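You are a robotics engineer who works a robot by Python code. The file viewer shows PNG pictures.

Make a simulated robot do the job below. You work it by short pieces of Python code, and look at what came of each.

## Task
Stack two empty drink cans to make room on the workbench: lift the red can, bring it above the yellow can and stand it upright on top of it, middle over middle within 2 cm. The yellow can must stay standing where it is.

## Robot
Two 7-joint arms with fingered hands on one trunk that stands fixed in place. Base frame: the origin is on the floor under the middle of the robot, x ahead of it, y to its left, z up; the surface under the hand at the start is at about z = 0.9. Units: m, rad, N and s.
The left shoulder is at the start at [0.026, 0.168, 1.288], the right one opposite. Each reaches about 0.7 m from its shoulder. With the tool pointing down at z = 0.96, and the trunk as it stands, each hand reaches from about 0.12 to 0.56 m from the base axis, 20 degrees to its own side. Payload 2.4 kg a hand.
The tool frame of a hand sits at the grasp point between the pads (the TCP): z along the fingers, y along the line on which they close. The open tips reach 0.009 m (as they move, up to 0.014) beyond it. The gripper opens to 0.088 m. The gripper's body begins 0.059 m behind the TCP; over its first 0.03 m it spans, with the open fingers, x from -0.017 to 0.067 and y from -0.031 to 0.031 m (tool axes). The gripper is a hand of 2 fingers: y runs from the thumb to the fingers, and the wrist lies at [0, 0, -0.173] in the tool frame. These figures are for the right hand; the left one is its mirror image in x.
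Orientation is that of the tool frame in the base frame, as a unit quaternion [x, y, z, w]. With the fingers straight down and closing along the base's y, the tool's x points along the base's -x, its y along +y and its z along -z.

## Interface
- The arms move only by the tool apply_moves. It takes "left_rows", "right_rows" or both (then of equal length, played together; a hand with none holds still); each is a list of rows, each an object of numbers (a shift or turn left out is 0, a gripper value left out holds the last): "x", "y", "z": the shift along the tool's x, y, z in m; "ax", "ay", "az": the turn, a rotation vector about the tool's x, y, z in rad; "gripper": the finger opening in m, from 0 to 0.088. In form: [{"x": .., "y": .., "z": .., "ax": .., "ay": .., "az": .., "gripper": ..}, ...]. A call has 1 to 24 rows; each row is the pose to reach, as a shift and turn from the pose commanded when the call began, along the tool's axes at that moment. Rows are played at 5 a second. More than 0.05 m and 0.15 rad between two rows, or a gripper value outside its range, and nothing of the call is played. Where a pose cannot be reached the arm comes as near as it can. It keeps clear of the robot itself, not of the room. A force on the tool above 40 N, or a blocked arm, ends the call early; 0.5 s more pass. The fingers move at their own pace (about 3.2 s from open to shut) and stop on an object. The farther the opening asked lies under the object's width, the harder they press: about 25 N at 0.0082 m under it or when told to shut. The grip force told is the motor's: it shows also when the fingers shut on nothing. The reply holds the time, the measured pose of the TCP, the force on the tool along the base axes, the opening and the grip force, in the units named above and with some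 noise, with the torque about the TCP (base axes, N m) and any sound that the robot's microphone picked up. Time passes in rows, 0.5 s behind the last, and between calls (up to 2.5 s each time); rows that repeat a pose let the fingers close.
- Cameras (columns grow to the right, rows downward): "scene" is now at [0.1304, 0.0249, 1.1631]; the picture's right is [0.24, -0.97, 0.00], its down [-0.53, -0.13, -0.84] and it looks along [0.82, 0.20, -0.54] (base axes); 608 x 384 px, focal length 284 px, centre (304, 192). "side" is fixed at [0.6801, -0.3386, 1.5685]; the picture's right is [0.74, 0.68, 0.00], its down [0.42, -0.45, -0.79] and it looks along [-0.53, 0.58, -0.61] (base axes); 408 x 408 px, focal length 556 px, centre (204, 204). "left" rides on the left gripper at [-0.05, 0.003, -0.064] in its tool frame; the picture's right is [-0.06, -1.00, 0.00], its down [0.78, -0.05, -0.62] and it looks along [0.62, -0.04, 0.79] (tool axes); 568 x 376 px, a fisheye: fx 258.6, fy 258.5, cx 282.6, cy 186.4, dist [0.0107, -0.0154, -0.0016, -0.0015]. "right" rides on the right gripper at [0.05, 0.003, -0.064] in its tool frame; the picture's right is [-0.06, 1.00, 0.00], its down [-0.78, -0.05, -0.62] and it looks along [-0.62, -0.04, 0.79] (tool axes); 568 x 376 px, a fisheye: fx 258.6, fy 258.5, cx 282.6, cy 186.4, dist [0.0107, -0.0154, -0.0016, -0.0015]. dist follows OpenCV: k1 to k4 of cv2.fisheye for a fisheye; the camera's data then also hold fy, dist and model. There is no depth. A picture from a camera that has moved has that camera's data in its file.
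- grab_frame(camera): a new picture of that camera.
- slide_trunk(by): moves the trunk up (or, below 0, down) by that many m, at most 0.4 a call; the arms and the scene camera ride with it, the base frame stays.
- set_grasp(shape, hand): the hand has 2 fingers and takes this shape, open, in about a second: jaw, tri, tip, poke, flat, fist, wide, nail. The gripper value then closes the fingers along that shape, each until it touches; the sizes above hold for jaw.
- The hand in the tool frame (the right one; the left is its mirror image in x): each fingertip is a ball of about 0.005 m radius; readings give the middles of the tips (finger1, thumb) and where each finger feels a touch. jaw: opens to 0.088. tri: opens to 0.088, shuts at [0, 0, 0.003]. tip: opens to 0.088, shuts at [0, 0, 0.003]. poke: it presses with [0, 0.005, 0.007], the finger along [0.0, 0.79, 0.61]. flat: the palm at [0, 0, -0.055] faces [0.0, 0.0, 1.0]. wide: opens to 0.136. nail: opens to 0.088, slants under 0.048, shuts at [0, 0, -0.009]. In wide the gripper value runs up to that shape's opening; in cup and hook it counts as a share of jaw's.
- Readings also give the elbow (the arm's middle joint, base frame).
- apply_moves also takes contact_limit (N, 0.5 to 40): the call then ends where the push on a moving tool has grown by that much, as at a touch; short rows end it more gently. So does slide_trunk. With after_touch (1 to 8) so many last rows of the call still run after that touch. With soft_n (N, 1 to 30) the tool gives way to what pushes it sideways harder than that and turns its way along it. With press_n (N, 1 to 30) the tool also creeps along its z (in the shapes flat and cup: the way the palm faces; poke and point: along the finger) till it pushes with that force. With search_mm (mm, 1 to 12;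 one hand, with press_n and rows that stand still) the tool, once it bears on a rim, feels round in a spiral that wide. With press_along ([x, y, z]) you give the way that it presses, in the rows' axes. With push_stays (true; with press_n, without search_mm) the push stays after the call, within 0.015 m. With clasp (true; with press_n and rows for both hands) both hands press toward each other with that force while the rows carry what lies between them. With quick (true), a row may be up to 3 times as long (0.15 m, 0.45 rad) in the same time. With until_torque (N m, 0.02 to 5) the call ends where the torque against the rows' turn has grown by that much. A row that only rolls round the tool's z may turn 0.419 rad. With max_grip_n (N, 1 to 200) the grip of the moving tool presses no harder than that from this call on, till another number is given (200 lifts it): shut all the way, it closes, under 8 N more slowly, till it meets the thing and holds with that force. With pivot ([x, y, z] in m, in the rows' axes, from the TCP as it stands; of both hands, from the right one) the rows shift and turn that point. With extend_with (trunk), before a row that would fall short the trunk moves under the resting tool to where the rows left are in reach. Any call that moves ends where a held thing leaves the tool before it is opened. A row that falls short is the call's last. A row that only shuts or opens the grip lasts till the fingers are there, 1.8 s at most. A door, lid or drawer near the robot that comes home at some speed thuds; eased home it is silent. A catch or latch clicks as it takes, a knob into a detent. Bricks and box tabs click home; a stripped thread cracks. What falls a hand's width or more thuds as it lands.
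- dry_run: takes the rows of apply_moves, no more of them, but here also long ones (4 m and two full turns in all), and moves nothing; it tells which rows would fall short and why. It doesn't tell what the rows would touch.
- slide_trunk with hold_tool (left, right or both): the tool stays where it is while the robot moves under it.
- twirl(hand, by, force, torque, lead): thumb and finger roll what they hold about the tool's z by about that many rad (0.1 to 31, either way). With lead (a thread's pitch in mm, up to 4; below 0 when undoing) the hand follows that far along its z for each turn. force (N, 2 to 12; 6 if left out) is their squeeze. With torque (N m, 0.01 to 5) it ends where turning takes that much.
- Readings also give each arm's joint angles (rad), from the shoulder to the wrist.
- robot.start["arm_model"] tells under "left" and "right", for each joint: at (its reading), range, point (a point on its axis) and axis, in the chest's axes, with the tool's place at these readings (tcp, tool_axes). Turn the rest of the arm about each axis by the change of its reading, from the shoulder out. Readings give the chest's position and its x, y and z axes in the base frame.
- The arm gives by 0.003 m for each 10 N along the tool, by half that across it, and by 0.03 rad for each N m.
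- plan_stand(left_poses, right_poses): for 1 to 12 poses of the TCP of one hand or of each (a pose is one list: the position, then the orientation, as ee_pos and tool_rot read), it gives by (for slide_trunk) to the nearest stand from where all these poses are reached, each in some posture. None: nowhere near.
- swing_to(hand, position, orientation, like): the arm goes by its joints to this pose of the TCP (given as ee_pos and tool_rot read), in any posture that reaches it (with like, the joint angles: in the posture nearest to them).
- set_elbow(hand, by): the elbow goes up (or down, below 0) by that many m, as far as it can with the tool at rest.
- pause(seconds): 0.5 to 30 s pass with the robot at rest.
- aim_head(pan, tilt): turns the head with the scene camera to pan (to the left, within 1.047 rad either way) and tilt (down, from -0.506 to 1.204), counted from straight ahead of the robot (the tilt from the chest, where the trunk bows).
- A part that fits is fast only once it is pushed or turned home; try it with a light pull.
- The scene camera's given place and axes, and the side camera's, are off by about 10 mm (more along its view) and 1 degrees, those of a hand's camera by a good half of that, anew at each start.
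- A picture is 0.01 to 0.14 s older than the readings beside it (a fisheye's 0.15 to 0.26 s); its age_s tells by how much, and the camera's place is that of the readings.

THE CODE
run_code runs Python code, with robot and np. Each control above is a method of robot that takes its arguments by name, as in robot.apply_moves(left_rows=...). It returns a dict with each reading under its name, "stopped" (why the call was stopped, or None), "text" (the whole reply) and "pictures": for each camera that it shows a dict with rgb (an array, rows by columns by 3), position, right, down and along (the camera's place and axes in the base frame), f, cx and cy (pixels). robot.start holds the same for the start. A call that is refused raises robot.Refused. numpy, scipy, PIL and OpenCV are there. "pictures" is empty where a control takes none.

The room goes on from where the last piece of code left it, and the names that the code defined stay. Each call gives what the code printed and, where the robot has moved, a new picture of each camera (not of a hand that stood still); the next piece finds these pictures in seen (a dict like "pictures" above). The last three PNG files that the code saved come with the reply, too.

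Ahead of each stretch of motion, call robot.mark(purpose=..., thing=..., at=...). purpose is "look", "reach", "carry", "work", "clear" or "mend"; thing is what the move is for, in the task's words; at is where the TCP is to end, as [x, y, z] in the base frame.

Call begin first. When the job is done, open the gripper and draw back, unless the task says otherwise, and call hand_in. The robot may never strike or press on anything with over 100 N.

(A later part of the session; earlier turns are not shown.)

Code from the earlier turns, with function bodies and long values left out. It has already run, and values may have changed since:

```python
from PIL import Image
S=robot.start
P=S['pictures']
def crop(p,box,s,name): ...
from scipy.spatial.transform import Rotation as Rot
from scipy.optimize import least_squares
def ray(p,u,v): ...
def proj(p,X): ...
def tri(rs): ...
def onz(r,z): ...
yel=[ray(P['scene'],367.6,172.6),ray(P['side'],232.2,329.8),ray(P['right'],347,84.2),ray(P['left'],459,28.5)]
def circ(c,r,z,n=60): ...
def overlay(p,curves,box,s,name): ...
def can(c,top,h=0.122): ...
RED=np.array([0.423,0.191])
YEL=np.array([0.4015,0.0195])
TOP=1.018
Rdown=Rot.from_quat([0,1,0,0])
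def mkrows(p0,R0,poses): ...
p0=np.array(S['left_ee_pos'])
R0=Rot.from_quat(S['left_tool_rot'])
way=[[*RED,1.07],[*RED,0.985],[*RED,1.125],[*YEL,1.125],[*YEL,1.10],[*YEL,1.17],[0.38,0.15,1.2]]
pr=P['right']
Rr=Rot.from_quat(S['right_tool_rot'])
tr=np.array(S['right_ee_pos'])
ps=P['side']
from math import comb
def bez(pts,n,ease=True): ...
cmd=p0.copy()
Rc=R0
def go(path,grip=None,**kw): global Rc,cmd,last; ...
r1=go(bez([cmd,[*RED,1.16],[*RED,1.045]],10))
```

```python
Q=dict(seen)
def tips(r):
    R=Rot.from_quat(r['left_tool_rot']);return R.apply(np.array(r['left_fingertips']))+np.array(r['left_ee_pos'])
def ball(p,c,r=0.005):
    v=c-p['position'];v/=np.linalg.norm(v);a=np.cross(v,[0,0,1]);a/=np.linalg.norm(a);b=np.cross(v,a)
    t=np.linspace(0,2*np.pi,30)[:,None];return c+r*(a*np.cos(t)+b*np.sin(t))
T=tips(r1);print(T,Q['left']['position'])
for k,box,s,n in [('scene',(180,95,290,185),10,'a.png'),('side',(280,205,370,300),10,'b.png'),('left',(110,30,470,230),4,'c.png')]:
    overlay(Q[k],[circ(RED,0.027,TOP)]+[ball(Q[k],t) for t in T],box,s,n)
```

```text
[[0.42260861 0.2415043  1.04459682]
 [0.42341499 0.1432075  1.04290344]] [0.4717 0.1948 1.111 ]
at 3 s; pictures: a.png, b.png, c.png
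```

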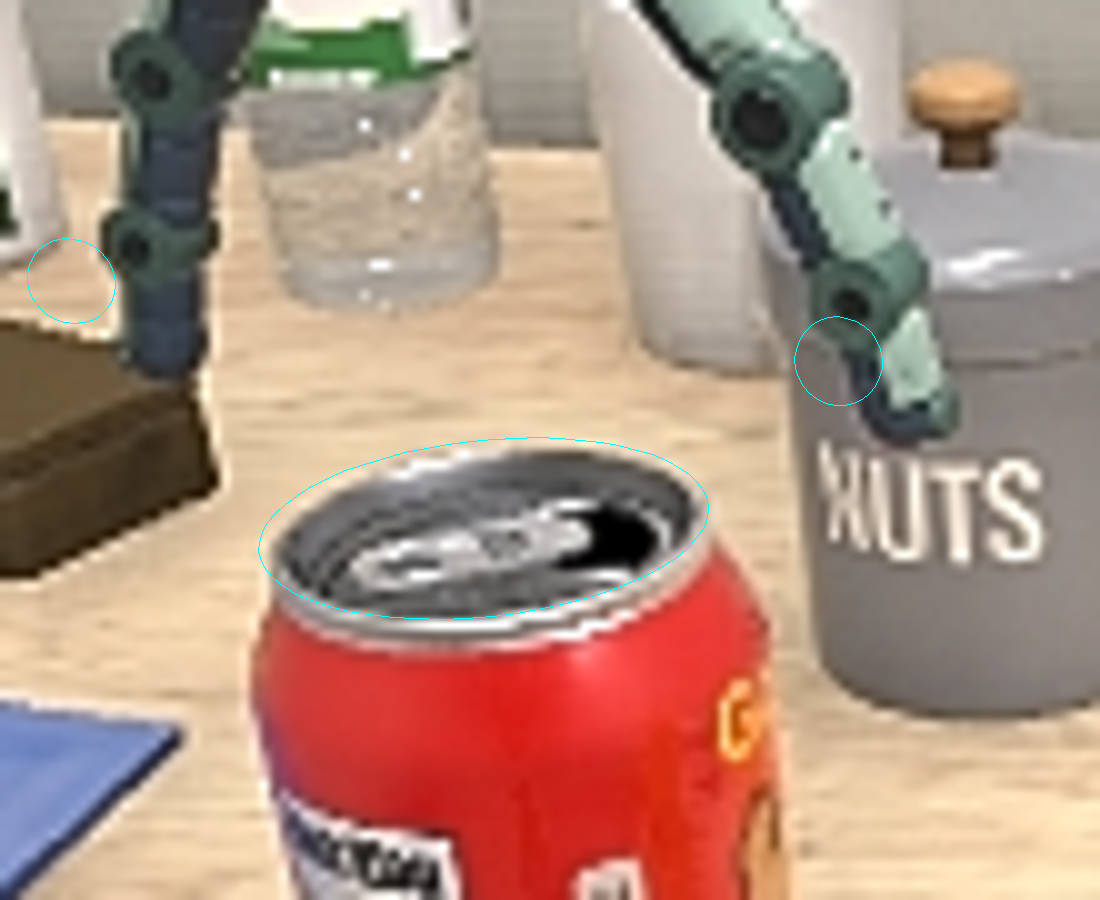

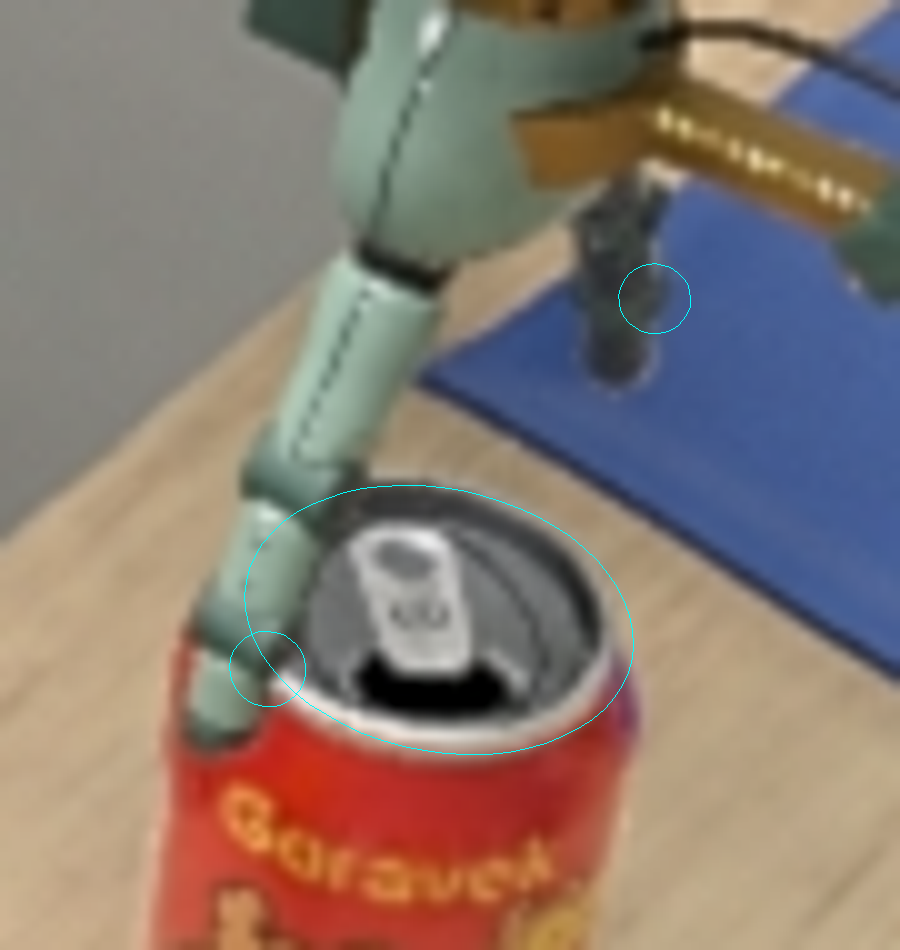

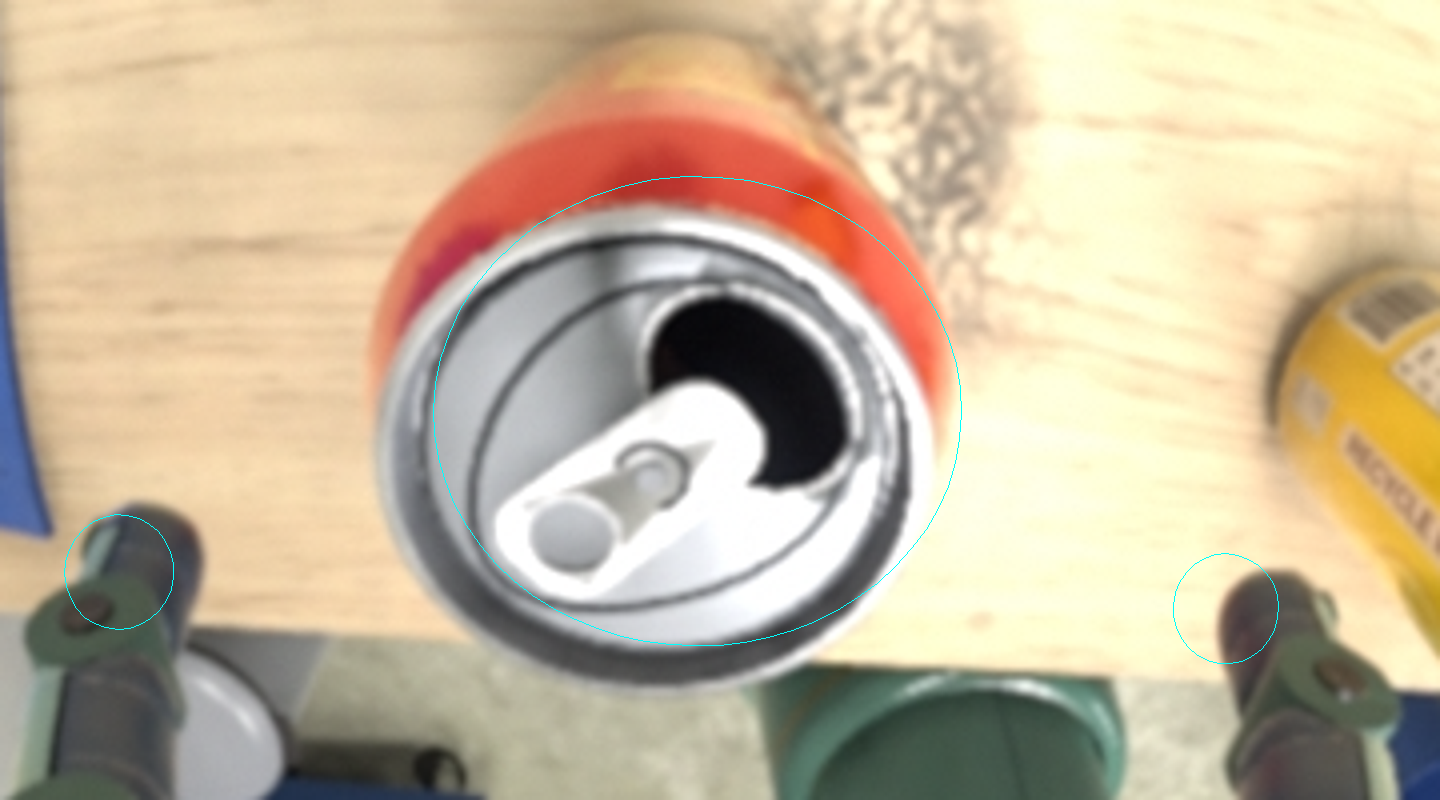

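```python
f=tri([ray(Q['scene'],196.3,128.7),ray(Q['side'],341.7,240.3)]);t=tri([ray(Q['scene'],270.3,135.2),ray(Q['side'],302.4,275.8)])
c=tri([ray(Q['scene'],228.8,149.4),ray(Q['side'],322.2,266.5)])
print(f,t,c,sep='\n');print('rim - mid tips',c[0]-(f[0]+t[0])/2, 'tips mid',T.mean(0))
L=Q['left']
pts=np.array([(377,455),(655,204),(934,460),(660,692),(455,280),(855,285),(460,622),(850,625)])/4+[110,30]
for z in (1.016,1.018,1.02,1.022,1.024):
    X=np.array([onz(ray(L,*q),z) for q in pts])
    s=least_squares(lambda v:np.hypot(X[:,0]-v[0],X[:,1]-v[1])-v[2],[0.42,0.19,0.027]);print(z,s.x.round(4),np.abs(s.fun).max().round(4))
for q,tt in zip(np.array([(147,560),(1272,626)])/4+[110,30],T):
    print(onz(ray(L,*q),tt[2])-tt)
print('yellow',[onz(ray(L,527,201),z).round(4) for z in (1.018,1.02,1.022)])
```

```text
(array([0.42287006, 0.23164663, 1.03927604]), [array([-0.0002,  0.0008,  0.001 ]), array([ 0.0002, -0.0008, -0.001 ])])
(array([0.42185999, 0.1354751 , 1.03966817]), [array([-0.    ,  0.0004,  0.0003]), array([ 0.    , -0.0004, -0.0003])])
(array([0.42069353, 0.19035897, 1.0166043 ]), [array([-0.    ,  0.0003,  0.0003]), array([ 0.    , -0.0003, -0.0003])])
rim - mid tips [-0.0016715   0.00679811 -0.02286781] tips mid [0.4230118  0.1923559  1.04375013]
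1.016 [0.4166 0.1953 0.0298] 0.0002
1.018 [0.4177 0.1953 0.0292] 0.0002
1.02 [0.4189 0.1953 0.0286] 0.0002
1.022 [0.42   0.1953 0.028 ] 0.0002
1.024 [0.4212 0.1953 0.0273] 0.0002
[ 0.00141047 -0.00326112  0.        ]
[-0.00162205 -0.00602209  0.        ]
yellow [array([0.3966, 0.0127, 1.018 ]), array([0.3982, 0.0166, 1.02  ]), array([0.3998, 0.0205, 1.022 ])]
at 3 s; pictures: none, as the robot has not moved
```

```python
G=np.array([0.4207,0.1992,0.998])
robot.mark(purpose='reach',thing='red can',at=G.tolist())
path=list(bez([cmd,[G[0],G[1],1.035],G],5))
r2=go(path+[G,G],grip=[0.088]*4+[0.084,0.05,0.05],max_grip_n=7)
```

```text
clock: 5.6
left_ee_pos: [0.4197, 0.2004, 0.9994]
left_tool_rot: [0.0, 1.0, 0.0, 0.001]
left_ft_force: [-0.2, 0.2, -0.9]
left_mean force: [0.41, 0.33, -0.36]
left_torque: [0.04, 0.01, 0.03]
left_gripper_width: 0.0621
left_finger_force: 7.3
left_shape: jaw
left_fingertips: [[0.0002, 0.0338, 0.0047], [0.0006, -0.0378, 0.0035]]
left_touch: [[0.0015, 0.0309, 0.0035], [-0.0009, -0.034, 0.0005]]
left_joint angles: [1.3, 0.829, -1.548, 1.576, -1.78, 1.374, -0.805]
left_elbow: [0.2206, 0.3471, 1.2292]
right_ee_pos: [0.3507, -0.0683, 1.3108]
right_tool_rot: [0.0, 1.0, -0.001, -0.002]
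right_ft_force: [0.3, 0.0, 0.2]
right_mean force: [-0.01, 0.28, 0.18]
right_torque: [0.0, -0.02, -0.02]
right_gripper_width: 0.0881
right_finger_force: 0.1
right_shape: jaw
right_fingertips: [[0.0005, 0.0486, 0.004], [0.0005, -0.0493, 0.0033]]
right_joint angles: [1.899, 0.503, -1.227, 1.676, 1.915, -2.012, -0.272]
right_elbow: [0.2651, -0.2744, 1.3711]
left joints allow a turn about the tool's z of: [2.094, -3.84]
trunk travel left (down, up): [-0.517, 0.333]
chest position: [0.0111, 0.0014, 1.2868]
chest axes: [[0.9996, 0.0, -0.0296], [0.0, 1.0, -0.0005], [0.0296, 0.0005, 0.9996]]
head pan, tilt: [0.237, 0.572]
at 6 s; pictures: scene, left, side
```

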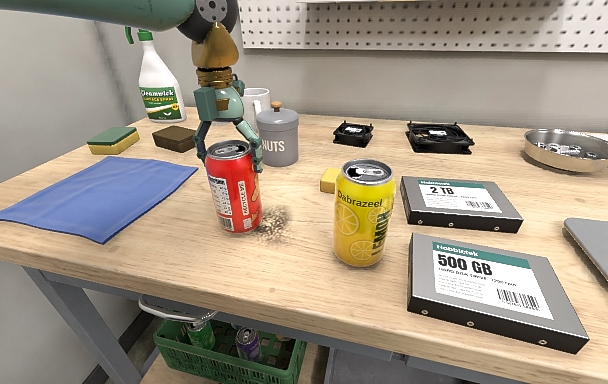

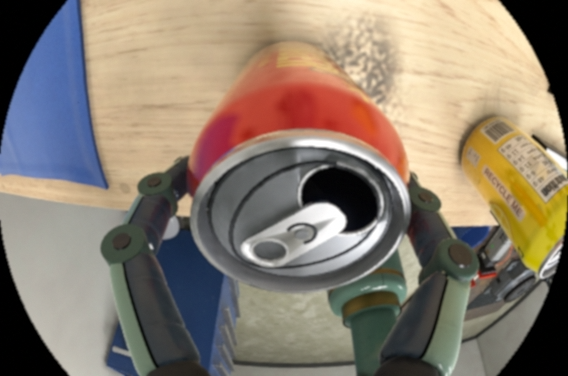

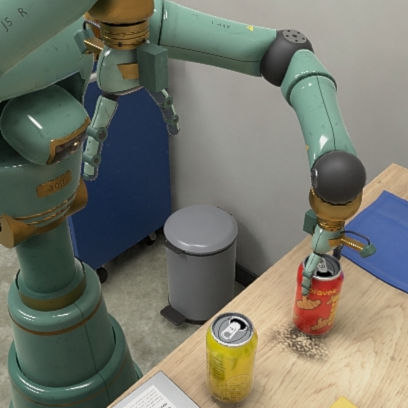

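```python
Q2=dict(seen)
H=np.array([0.4015,0.027,1.132])
path=bez([cmd,[G[0],G[1],1.15],[0.417,0.17,1.17],[0.403,0.04,1.16],H],15)
print(path.round(3))
assert all(p[2]>1.13 or np.hypot(*(p[:2]-H[:2]))>0.1 for p in path)
robot.mark(purpose='carry',thing='red can',at=[0.4015,0.027,1.114])
r3=go(list(path))
```

```text
[[0.421 0.199 1.001]
 [0.421 0.199 1.011]
 [0.421 0.199 1.026]
 [0.421 0.198 1.047]
 [0.42  0.195 1.071]
 [0.419 0.188 1.099]
 [0.418 0.174 1.125]
 [0.415 0.151 1.144]
 [0.412 0.122 1.153]
 [0.409 0.094 1.154]
 [0.406 0.07  1.152]
 [0.404 0.05  1.147]
 [0.402 0.036 1.141]
 [0.402 0.029 1.135]
 [0.402 0.027 1.132]]
clock: 9.5
left_ee_pos: [0.4009, 0.027, 1.1353]
left_tool_rot: [0.0, 1.0, 0.001, 0.001]
left_ft_force: [-0.1, 0.2, -0.6]
left_torque: [0.02, 0.0, -0.03]
left_gripper_width: 0.0607
left_finger_force: 7.2
left_shape: jaw
left_fingertips: [[0.0002, 0.0338, 0.0047], [-0.0004, -0.0355, 0.0044]]
left_touch: [[0.001, 0.0321, 0.0041], [-0.0014, -0.0326, 0.0021]]
left_joint angles: [1.553, 0.41, -1.436, 1.635, -1.609, 1.689, -0.351]
left_elbow: [0.2858, 0.2519, 1.2793]
right_ee_pos: [0.3514, -0.0688, 1.3109]
right_tool_rot: [0.0, 1.0, 0.0, -0.002]
right_ft_force: [0.9, -0.1, 0.3]
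right_torque: [-0.01, 0.0, 0.0]
right_gripper_width: 0.0881
right_finger_force: 0.1
right_shape: jaw
right_fingertips: [[0.0005, 0.0486, 0.004], [0.0, -0.0501, 0.0025]]
right_joint angles: [1.899, 0.503, -1.227, 1.677, 1.916, -2.012, -0.272]
right_elbow: [0.2651, -0.2744, 1.3711]
left joints allow a turn about the tool's z of: [2.618, -3.316]
trunk travel left (down, up): [-0.517, 0.333]
chest position: [0.0114, -0.0009, 1.2872]
chest axes: [[0.9996, 0.0, -0.0298], [0.0, 1.0, 0.0001], [0.0298, -0.0001, 0.9996]]
head pan, tilt: [0.237, 0.572]
at 10 s; pictures: scene, left, side
```

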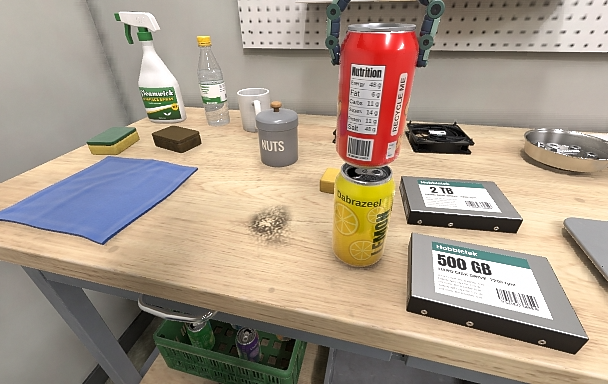

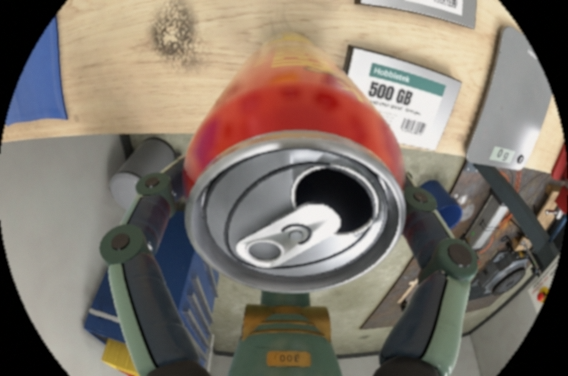

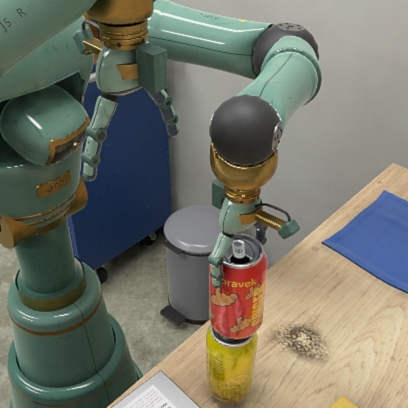

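```python
Q3=dict(seen)
ys=onz(ray(Q3['scene'],366.6,172.0),1.017);yd=onz(yel[1],1.017);print(ys,yd)
def stack(c,gap,h=0.115):
    b=1.017+gap
    return [circ(c,0.027,1.017),circ(c,0.032,1.001),circ(c,0.032,b+0.008),circ(c,0.032,b+h-0.016),circ(c,0.027,b+h)]
overlay(Q3['scene'],stack(ys,0.021),(310,10,450,275),5,'a.png')
overlay(Q3['side'],stack(yd,0.021),(185,222,290,408),7,'b.png')
crop(Q3['side'],(195,290,275,375),12,'c.png')
```

```text
[0.40109834 0.02179694 1.017     ] [0.40003471 0.01858436 1.017     ]
at 10 s; pictures: a.png, b.png, c.png
```

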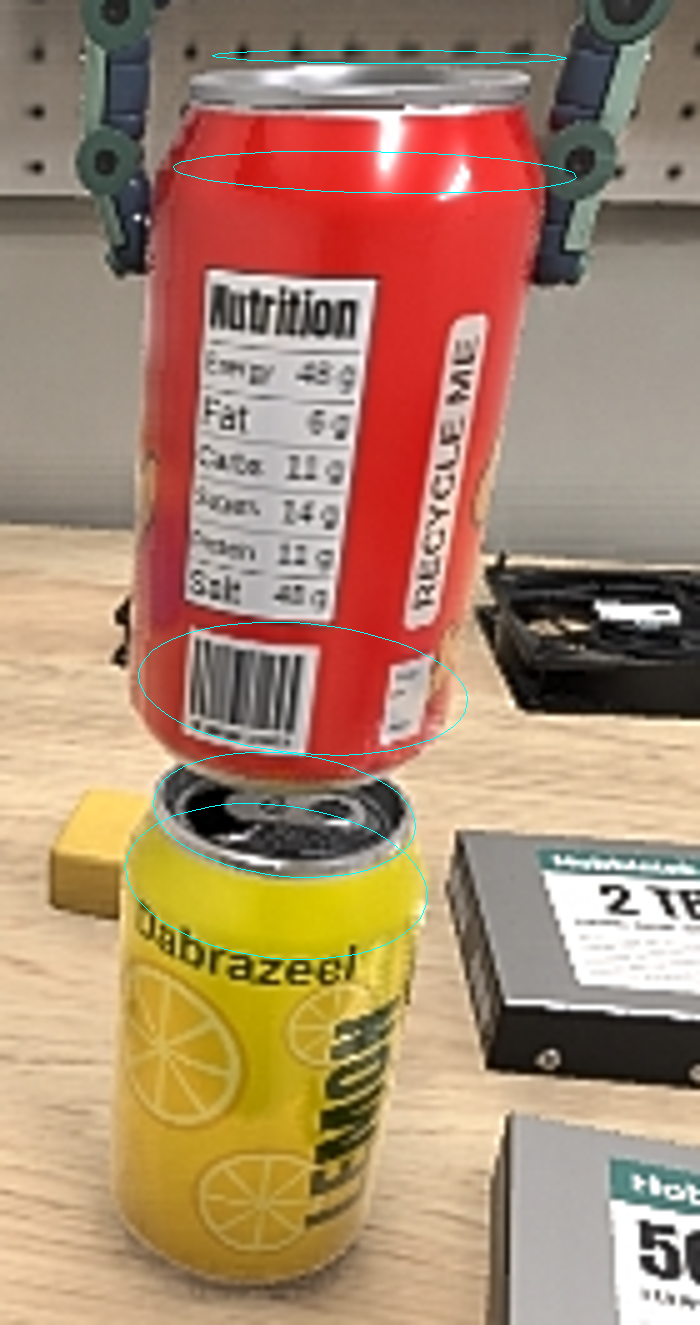

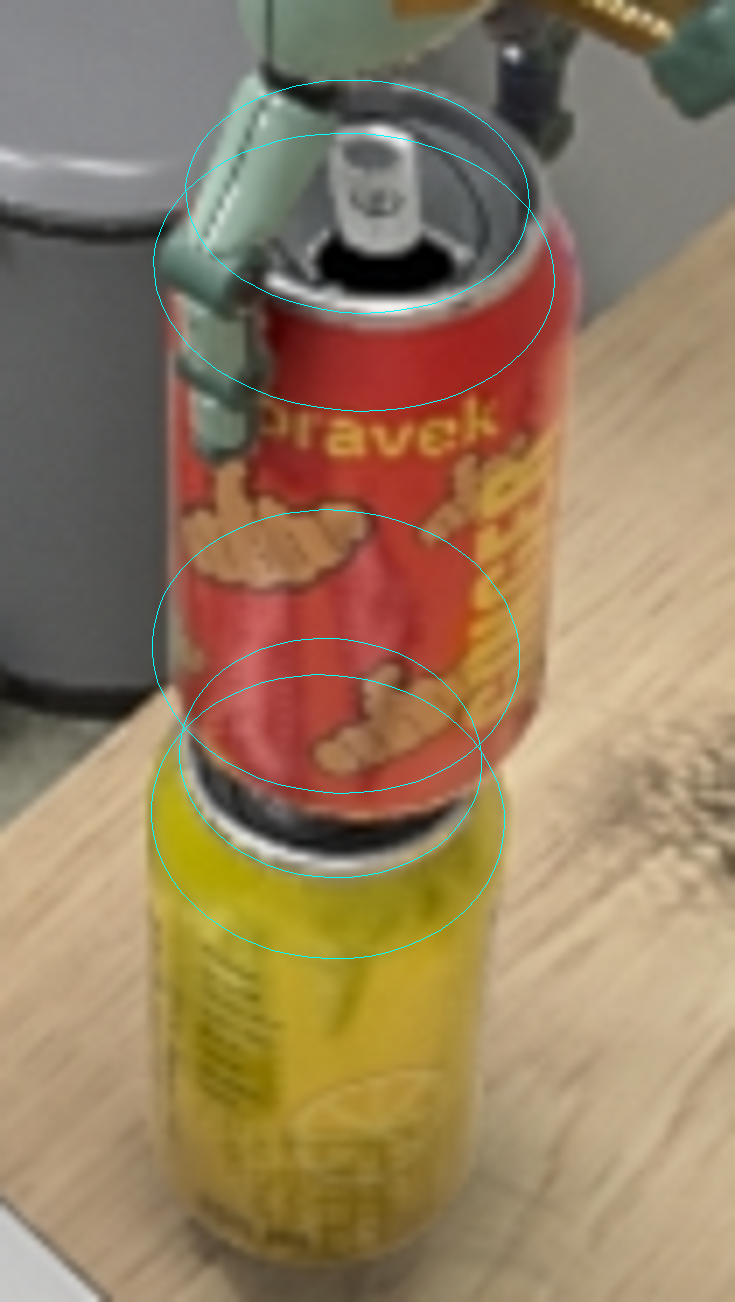

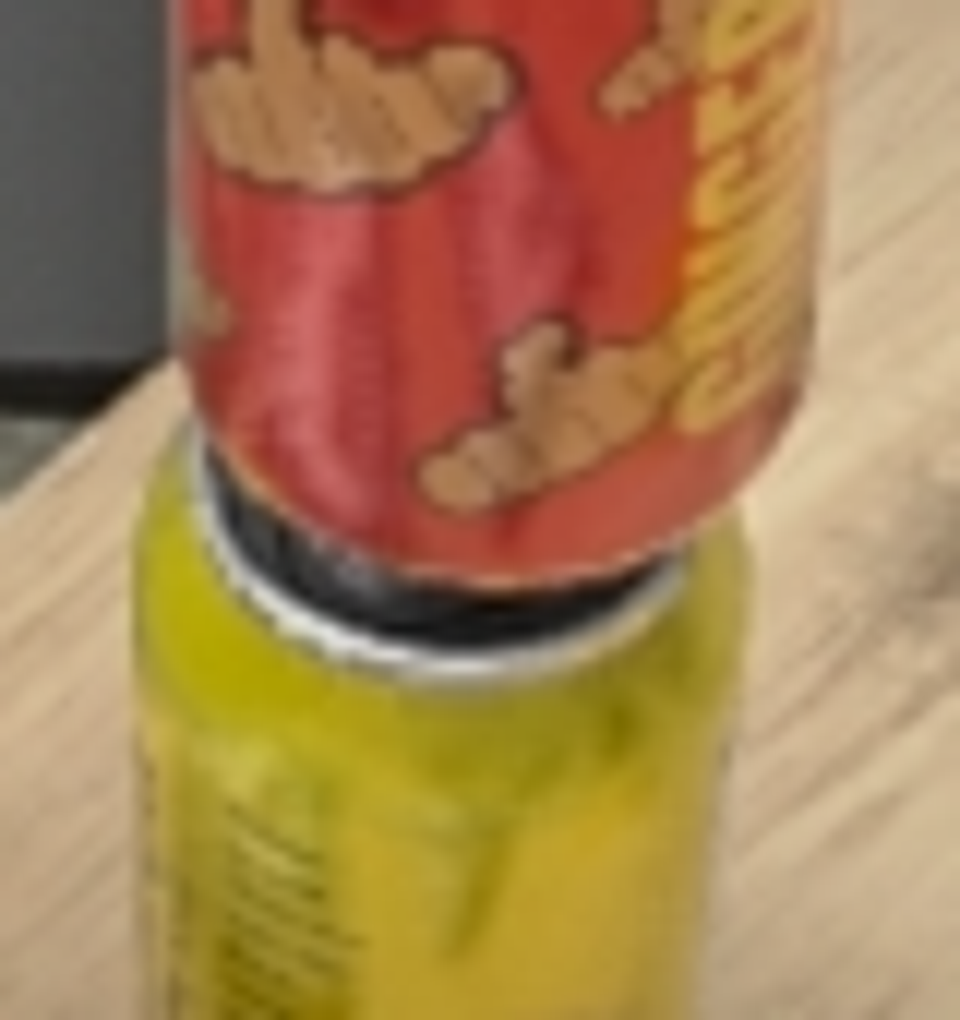

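```python
xy=[0.3983,0.0247]
robot.mark(purpose='carry',thing='red can',at=[*xy,1.114])
path=[[0.3998,0.0258,1.129],[*xy,1.125],[*xy,1.121]]+[[*xy,z] for z in (1.118,1.116,1.114,1.112,1.110,1.108,1.106)]
r4=go(path,contact_limit=2.5)
```

```text
clock: 11.2
left_ee_pos: [0.397, 0.0254, 1.1208]
left_tool_rot: [0.0, 1.0, 0.001, 0.001]
left_ft_force: [-0.6, 0.5, 0.4]
left_torque: [0.06, 0.0, 0.02]
left_gripper_width: 0.0604
left_finger_force: 7.4
left_shape: jaw
left_fingertips: [[-0.0001, 0.0352, 0.0049], [-0.0004, -0.0355, 0.0044]]
left_touch: [[0.0008, 0.0318, 0.0043], [-0.0006, -0.0329, 0.0016]]
left_joint angles: [1.529, 0.41, -1.45, 1.656, -1.632, 1.669, -0.332]
left_elbow: [0.2827, 0.2523, 1.2737]
right_ee_pos: [0.3515, -0.0688, 1.3108]
right_tool_rot: [0.0, 1.0, 0.0, -0.002]
right_ft_force: [-0.1, -0.4, 0.6]
right_torque: [-0.01, 0.02, -0.02]
right_gripper_width: 0.0881
right_finger_force: 0.1
right_shape: jaw
right_fingertips: [[0.0005, 0.0486, 0.004], [0.0, -0.0501, 0.0025]]
right_joint angles: [1.899, 0.503, -1.227, 1.676, 1.916, -2.012, -0.272]
right_elbow: [0.2651, -0.2744, 1.3711]
left joints allow a turn about the tool's z of: [2.618, -3.316]
trunk travel left (down, up): [-0.516, 0.334]
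chest position: [0.0114, -0.0009, 1.2872]
chest axes: [[0.9996, 0.0, -0.0298], [0.0, 1.0, 0.0002], [0.0298, -0.0002, 0.9996]]
head pan, tilt: [0.237, 0.572]
stopped in row 6 (left hand): the force on the tool changed by as much as was asked; the commanded pose now lies on the row's line, as far along as the tool got
at 11 s; pictures: scene, left, side
```

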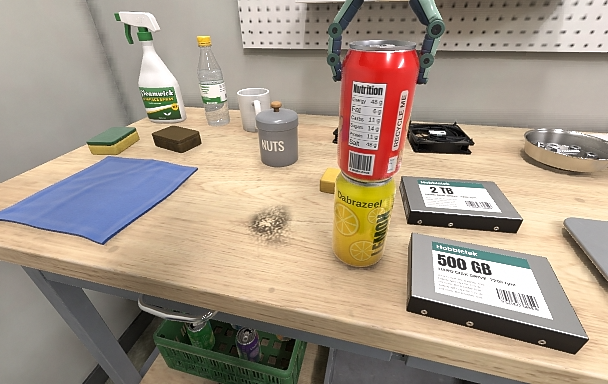

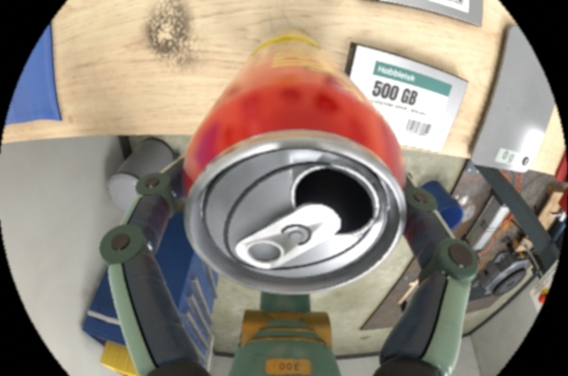

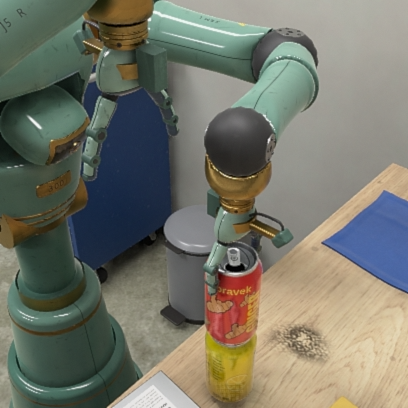

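```python
Q4=dict(seen)
overlay(Q4['scene'],stack(ys,0.0,0.118),(310,10,450,275),5,'a.png')
overlay(Q4['side'],stack(yd,0.0,0.118),(185,222,290,408),7,'b.png')
crop(Q4['scene'],(325,145,415,210),12,'c.png')
```

```text
at 11 s; pictures: a.png, b.png, c.png
```

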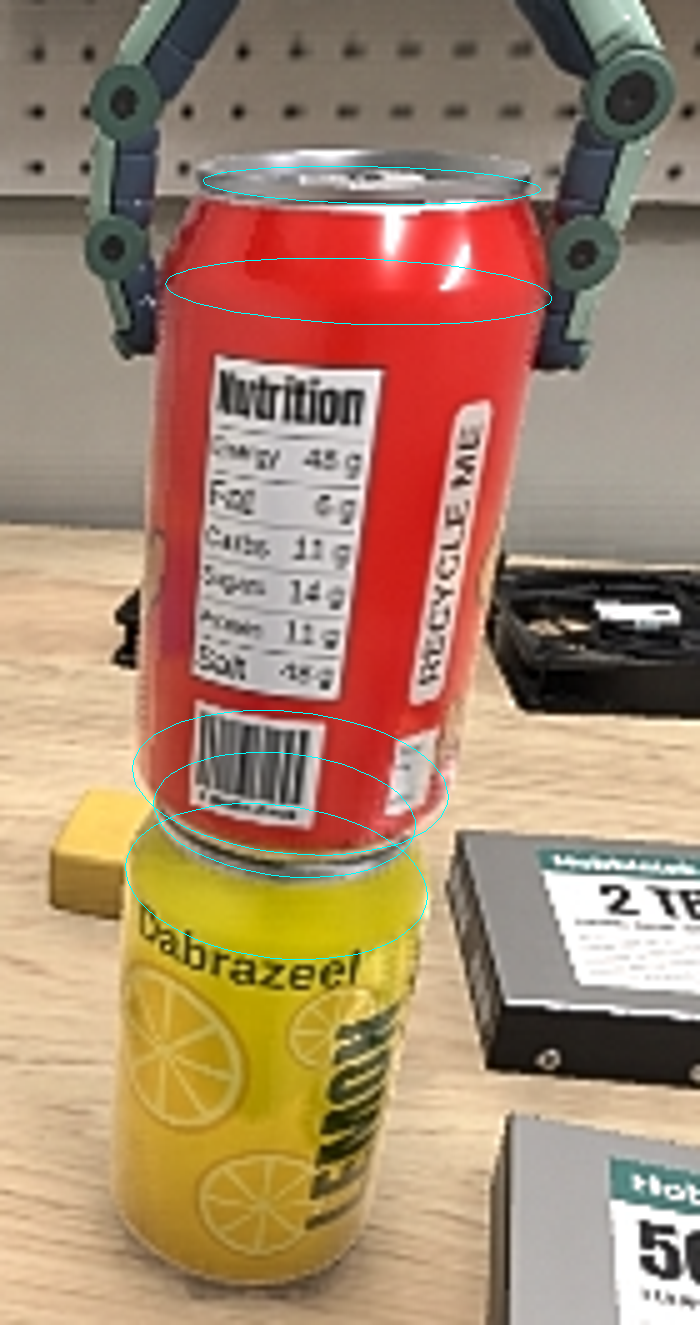

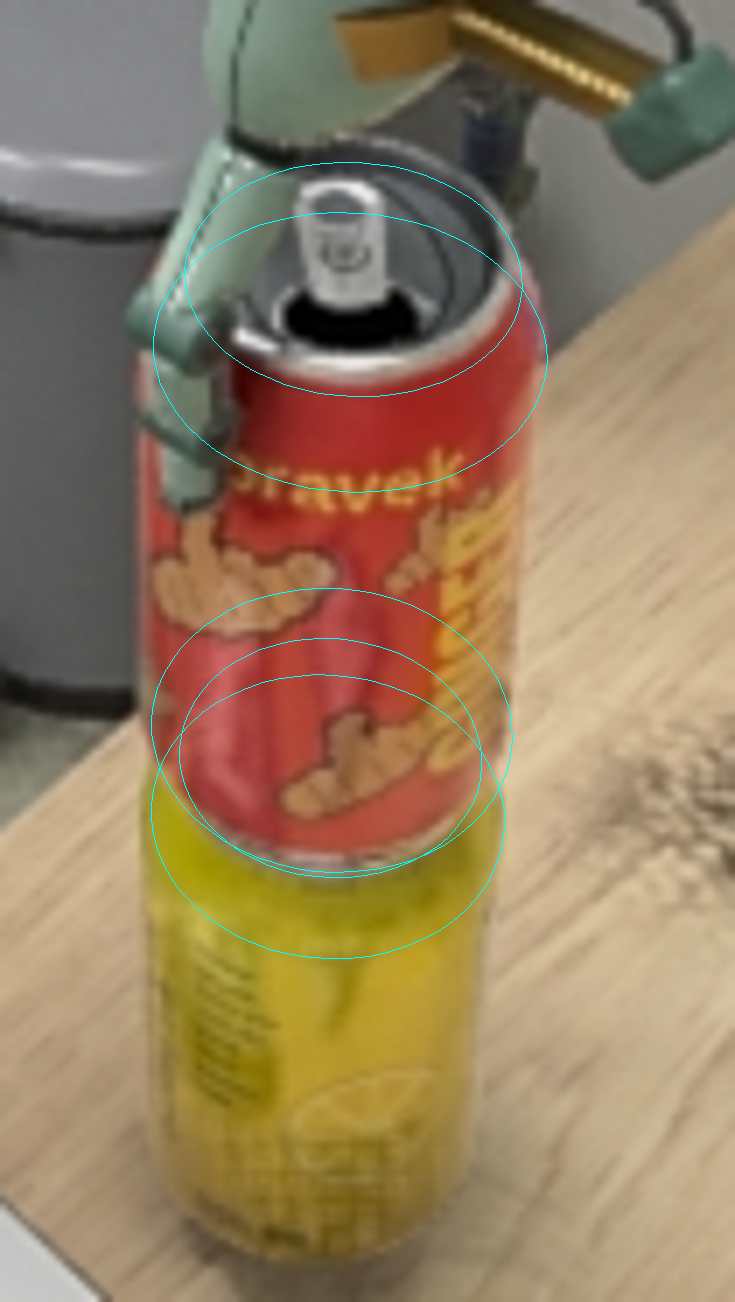

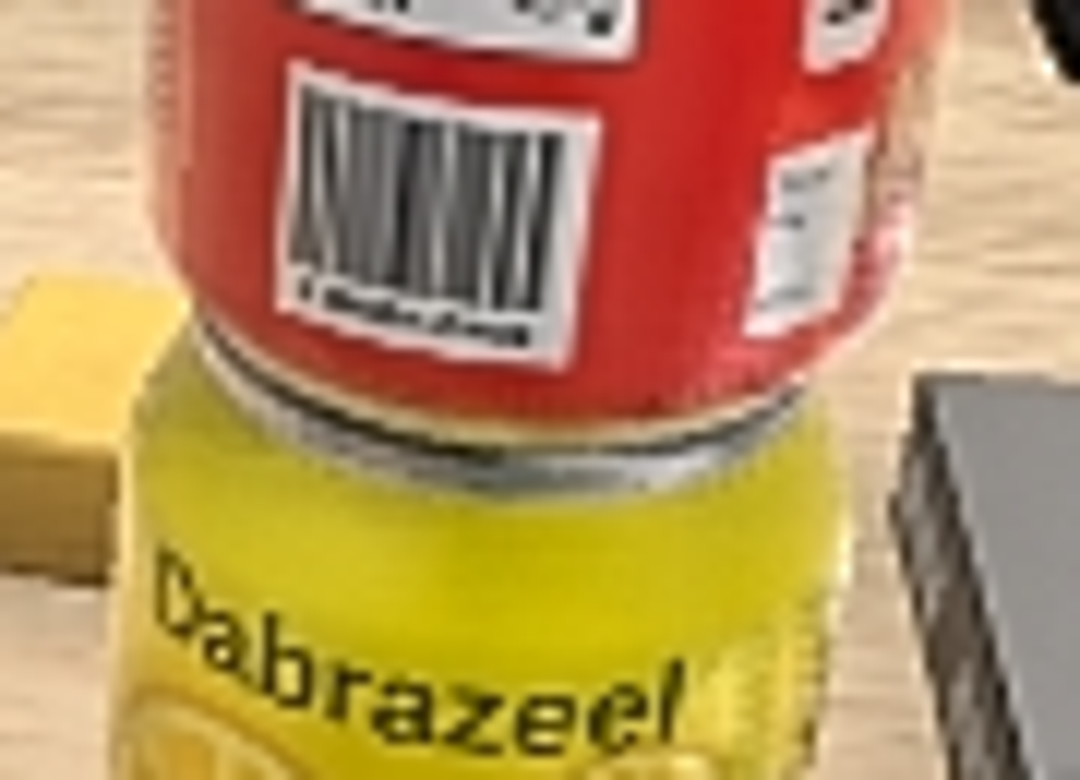

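```python
E=np.array([0.37,0.17,1.205])
robot.mark(purpose='clear',thing='red can',at=E.tolist())
c0=cmd.copy()
path=bez([c0,c0+[0,0,0.06],c0+[0,0,0.085],c0+[0,0,0.085],E],11)
print(path.round(3))
assert all(p[2]>1.165 or np.hypot(*(p[:2]-c0[:2]))<0.002 for p in path)
r5=go([c0,c0]+list(path),grip=[0.072,0.088]+[0.088]*len(path))
```

```text
[[0.397 0.025 1.125]
 [0.397 0.025 1.138]
 [0.397 0.026 1.158]
 [0.396 0.028 1.184]
 [0.393 0.049 1.201]
 [0.387 0.079 1.204]
 [0.382 0.108 1.205]
 [0.377 0.133 1.205]
 [0.373 0.153 1.205]
 [0.371 0.166 1.205]
 [0.37  0.17  1.205]]
clock: 15.8
left_ee_pos: [0.37, 0.1676, 1.2047]
left_tool_rot: [0.0, 1.0, 0.001, 0.001]
left_ft_force: [0.2, 0.2, -0.2]
left_torque: [0.03, -0.02, -0.03]
left_gripper_width: 0.0882
left_finger_force: 0.0
left_shape: jaw
left_fingertips: [[0.0, 0.0492, 0.0039], [-0.0003, -0.0501, 0.0027]]
left_joint angles: [1.759, 0.887, -1.44, 1.881, -1.396, 1.78, -0.552]
left_elbow: [0.2152, 0.3605, 1.3228]
right_ee_pos: [0.3513, -0.0684, 1.3103]
right_tool_rot: [0.0, 1.0, -0.001, -0.002]
right_ft_force: [0.4, 0.1, 0.2]
right_torque: [0.0, 0.03, -0.01]
right_gripper_width: 0.0881
right_finger_force: 0.0
right_shape: jaw
right_fingertips: [[0.0005, 0.0486, 0.004], [0.0, -0.0501, 0.0025]]
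right_joint angles: [1.901, 0.503, -1.229, 1.676, 1.916, -2.011, -0.274]
right_elbow: [0.2584, -0.2751, 1.3703]
left joints allow a turn about the tool's z of: [2.443, -3.491]
trunk travel left (down, up): [-0.516, 0.334]
chest position: [0.0111, 0.001, 1.2863]
chest axes: [[0.9996, 0.0, -0.0294], [0.0, 1.0, -0.0005], [0.0294, 0.0005, 0.9996]]
head pan, tilt: [0.237, 0.572]
at 16 s; pictures: scene, left, side
```

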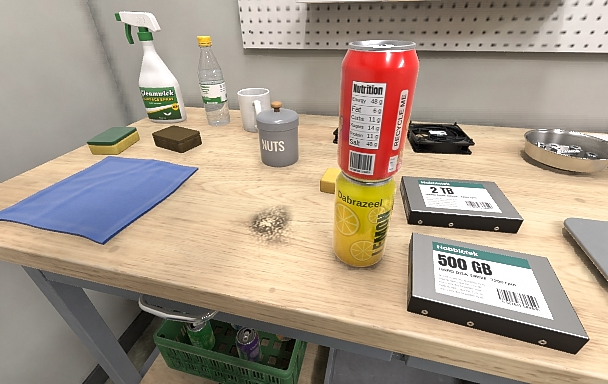

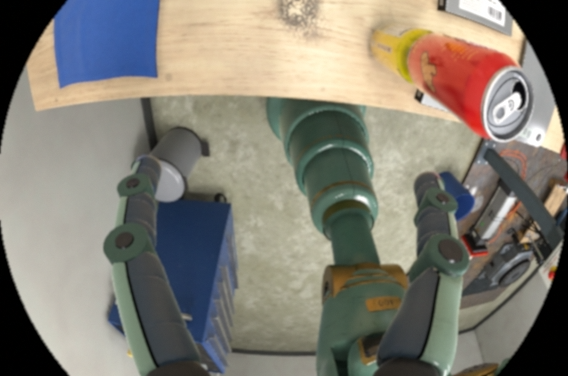

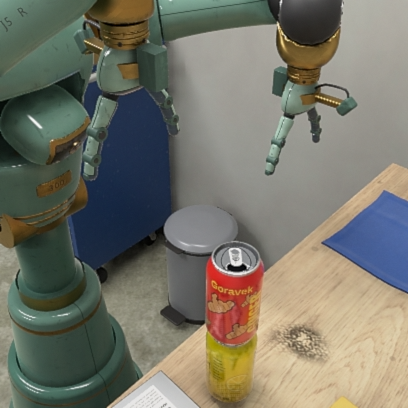

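```python
F={k:robot.grab_frame(camera=k)['pictures'][k] for k in ('scene','side')}
overlay(F['scene'],stack(ys,0.0,0.122),(310,10,450,275),4,'a.png')
overlay(F['side'],stack(yd,0.0,0.122),(185,222,290,408),6,'b.png')
print('red top',tri([ray(F['scene'],382,45),ray(F['side'],236,258)])[0],'yellow top at start',tri(yel[:2])[0])
```

```text
red top [0.39742302 0.0233035  1.13617529] yellow top at start [0.40012905 0.02024875 1.01711457]
at 16 s; pictures: a.png, b.png
```

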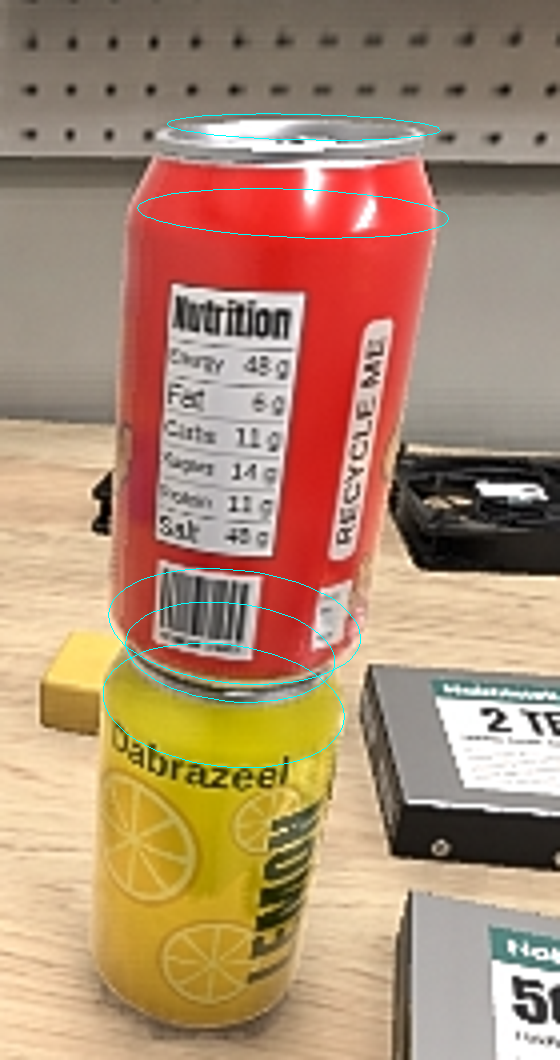

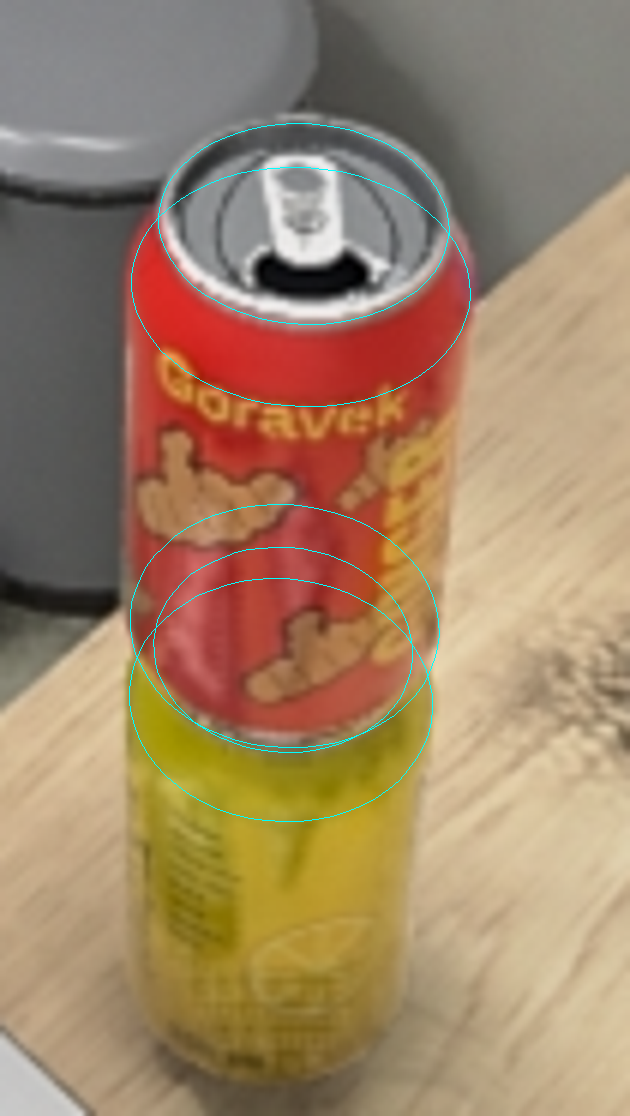

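Request:
hand_in()

```text
Handed in.
```

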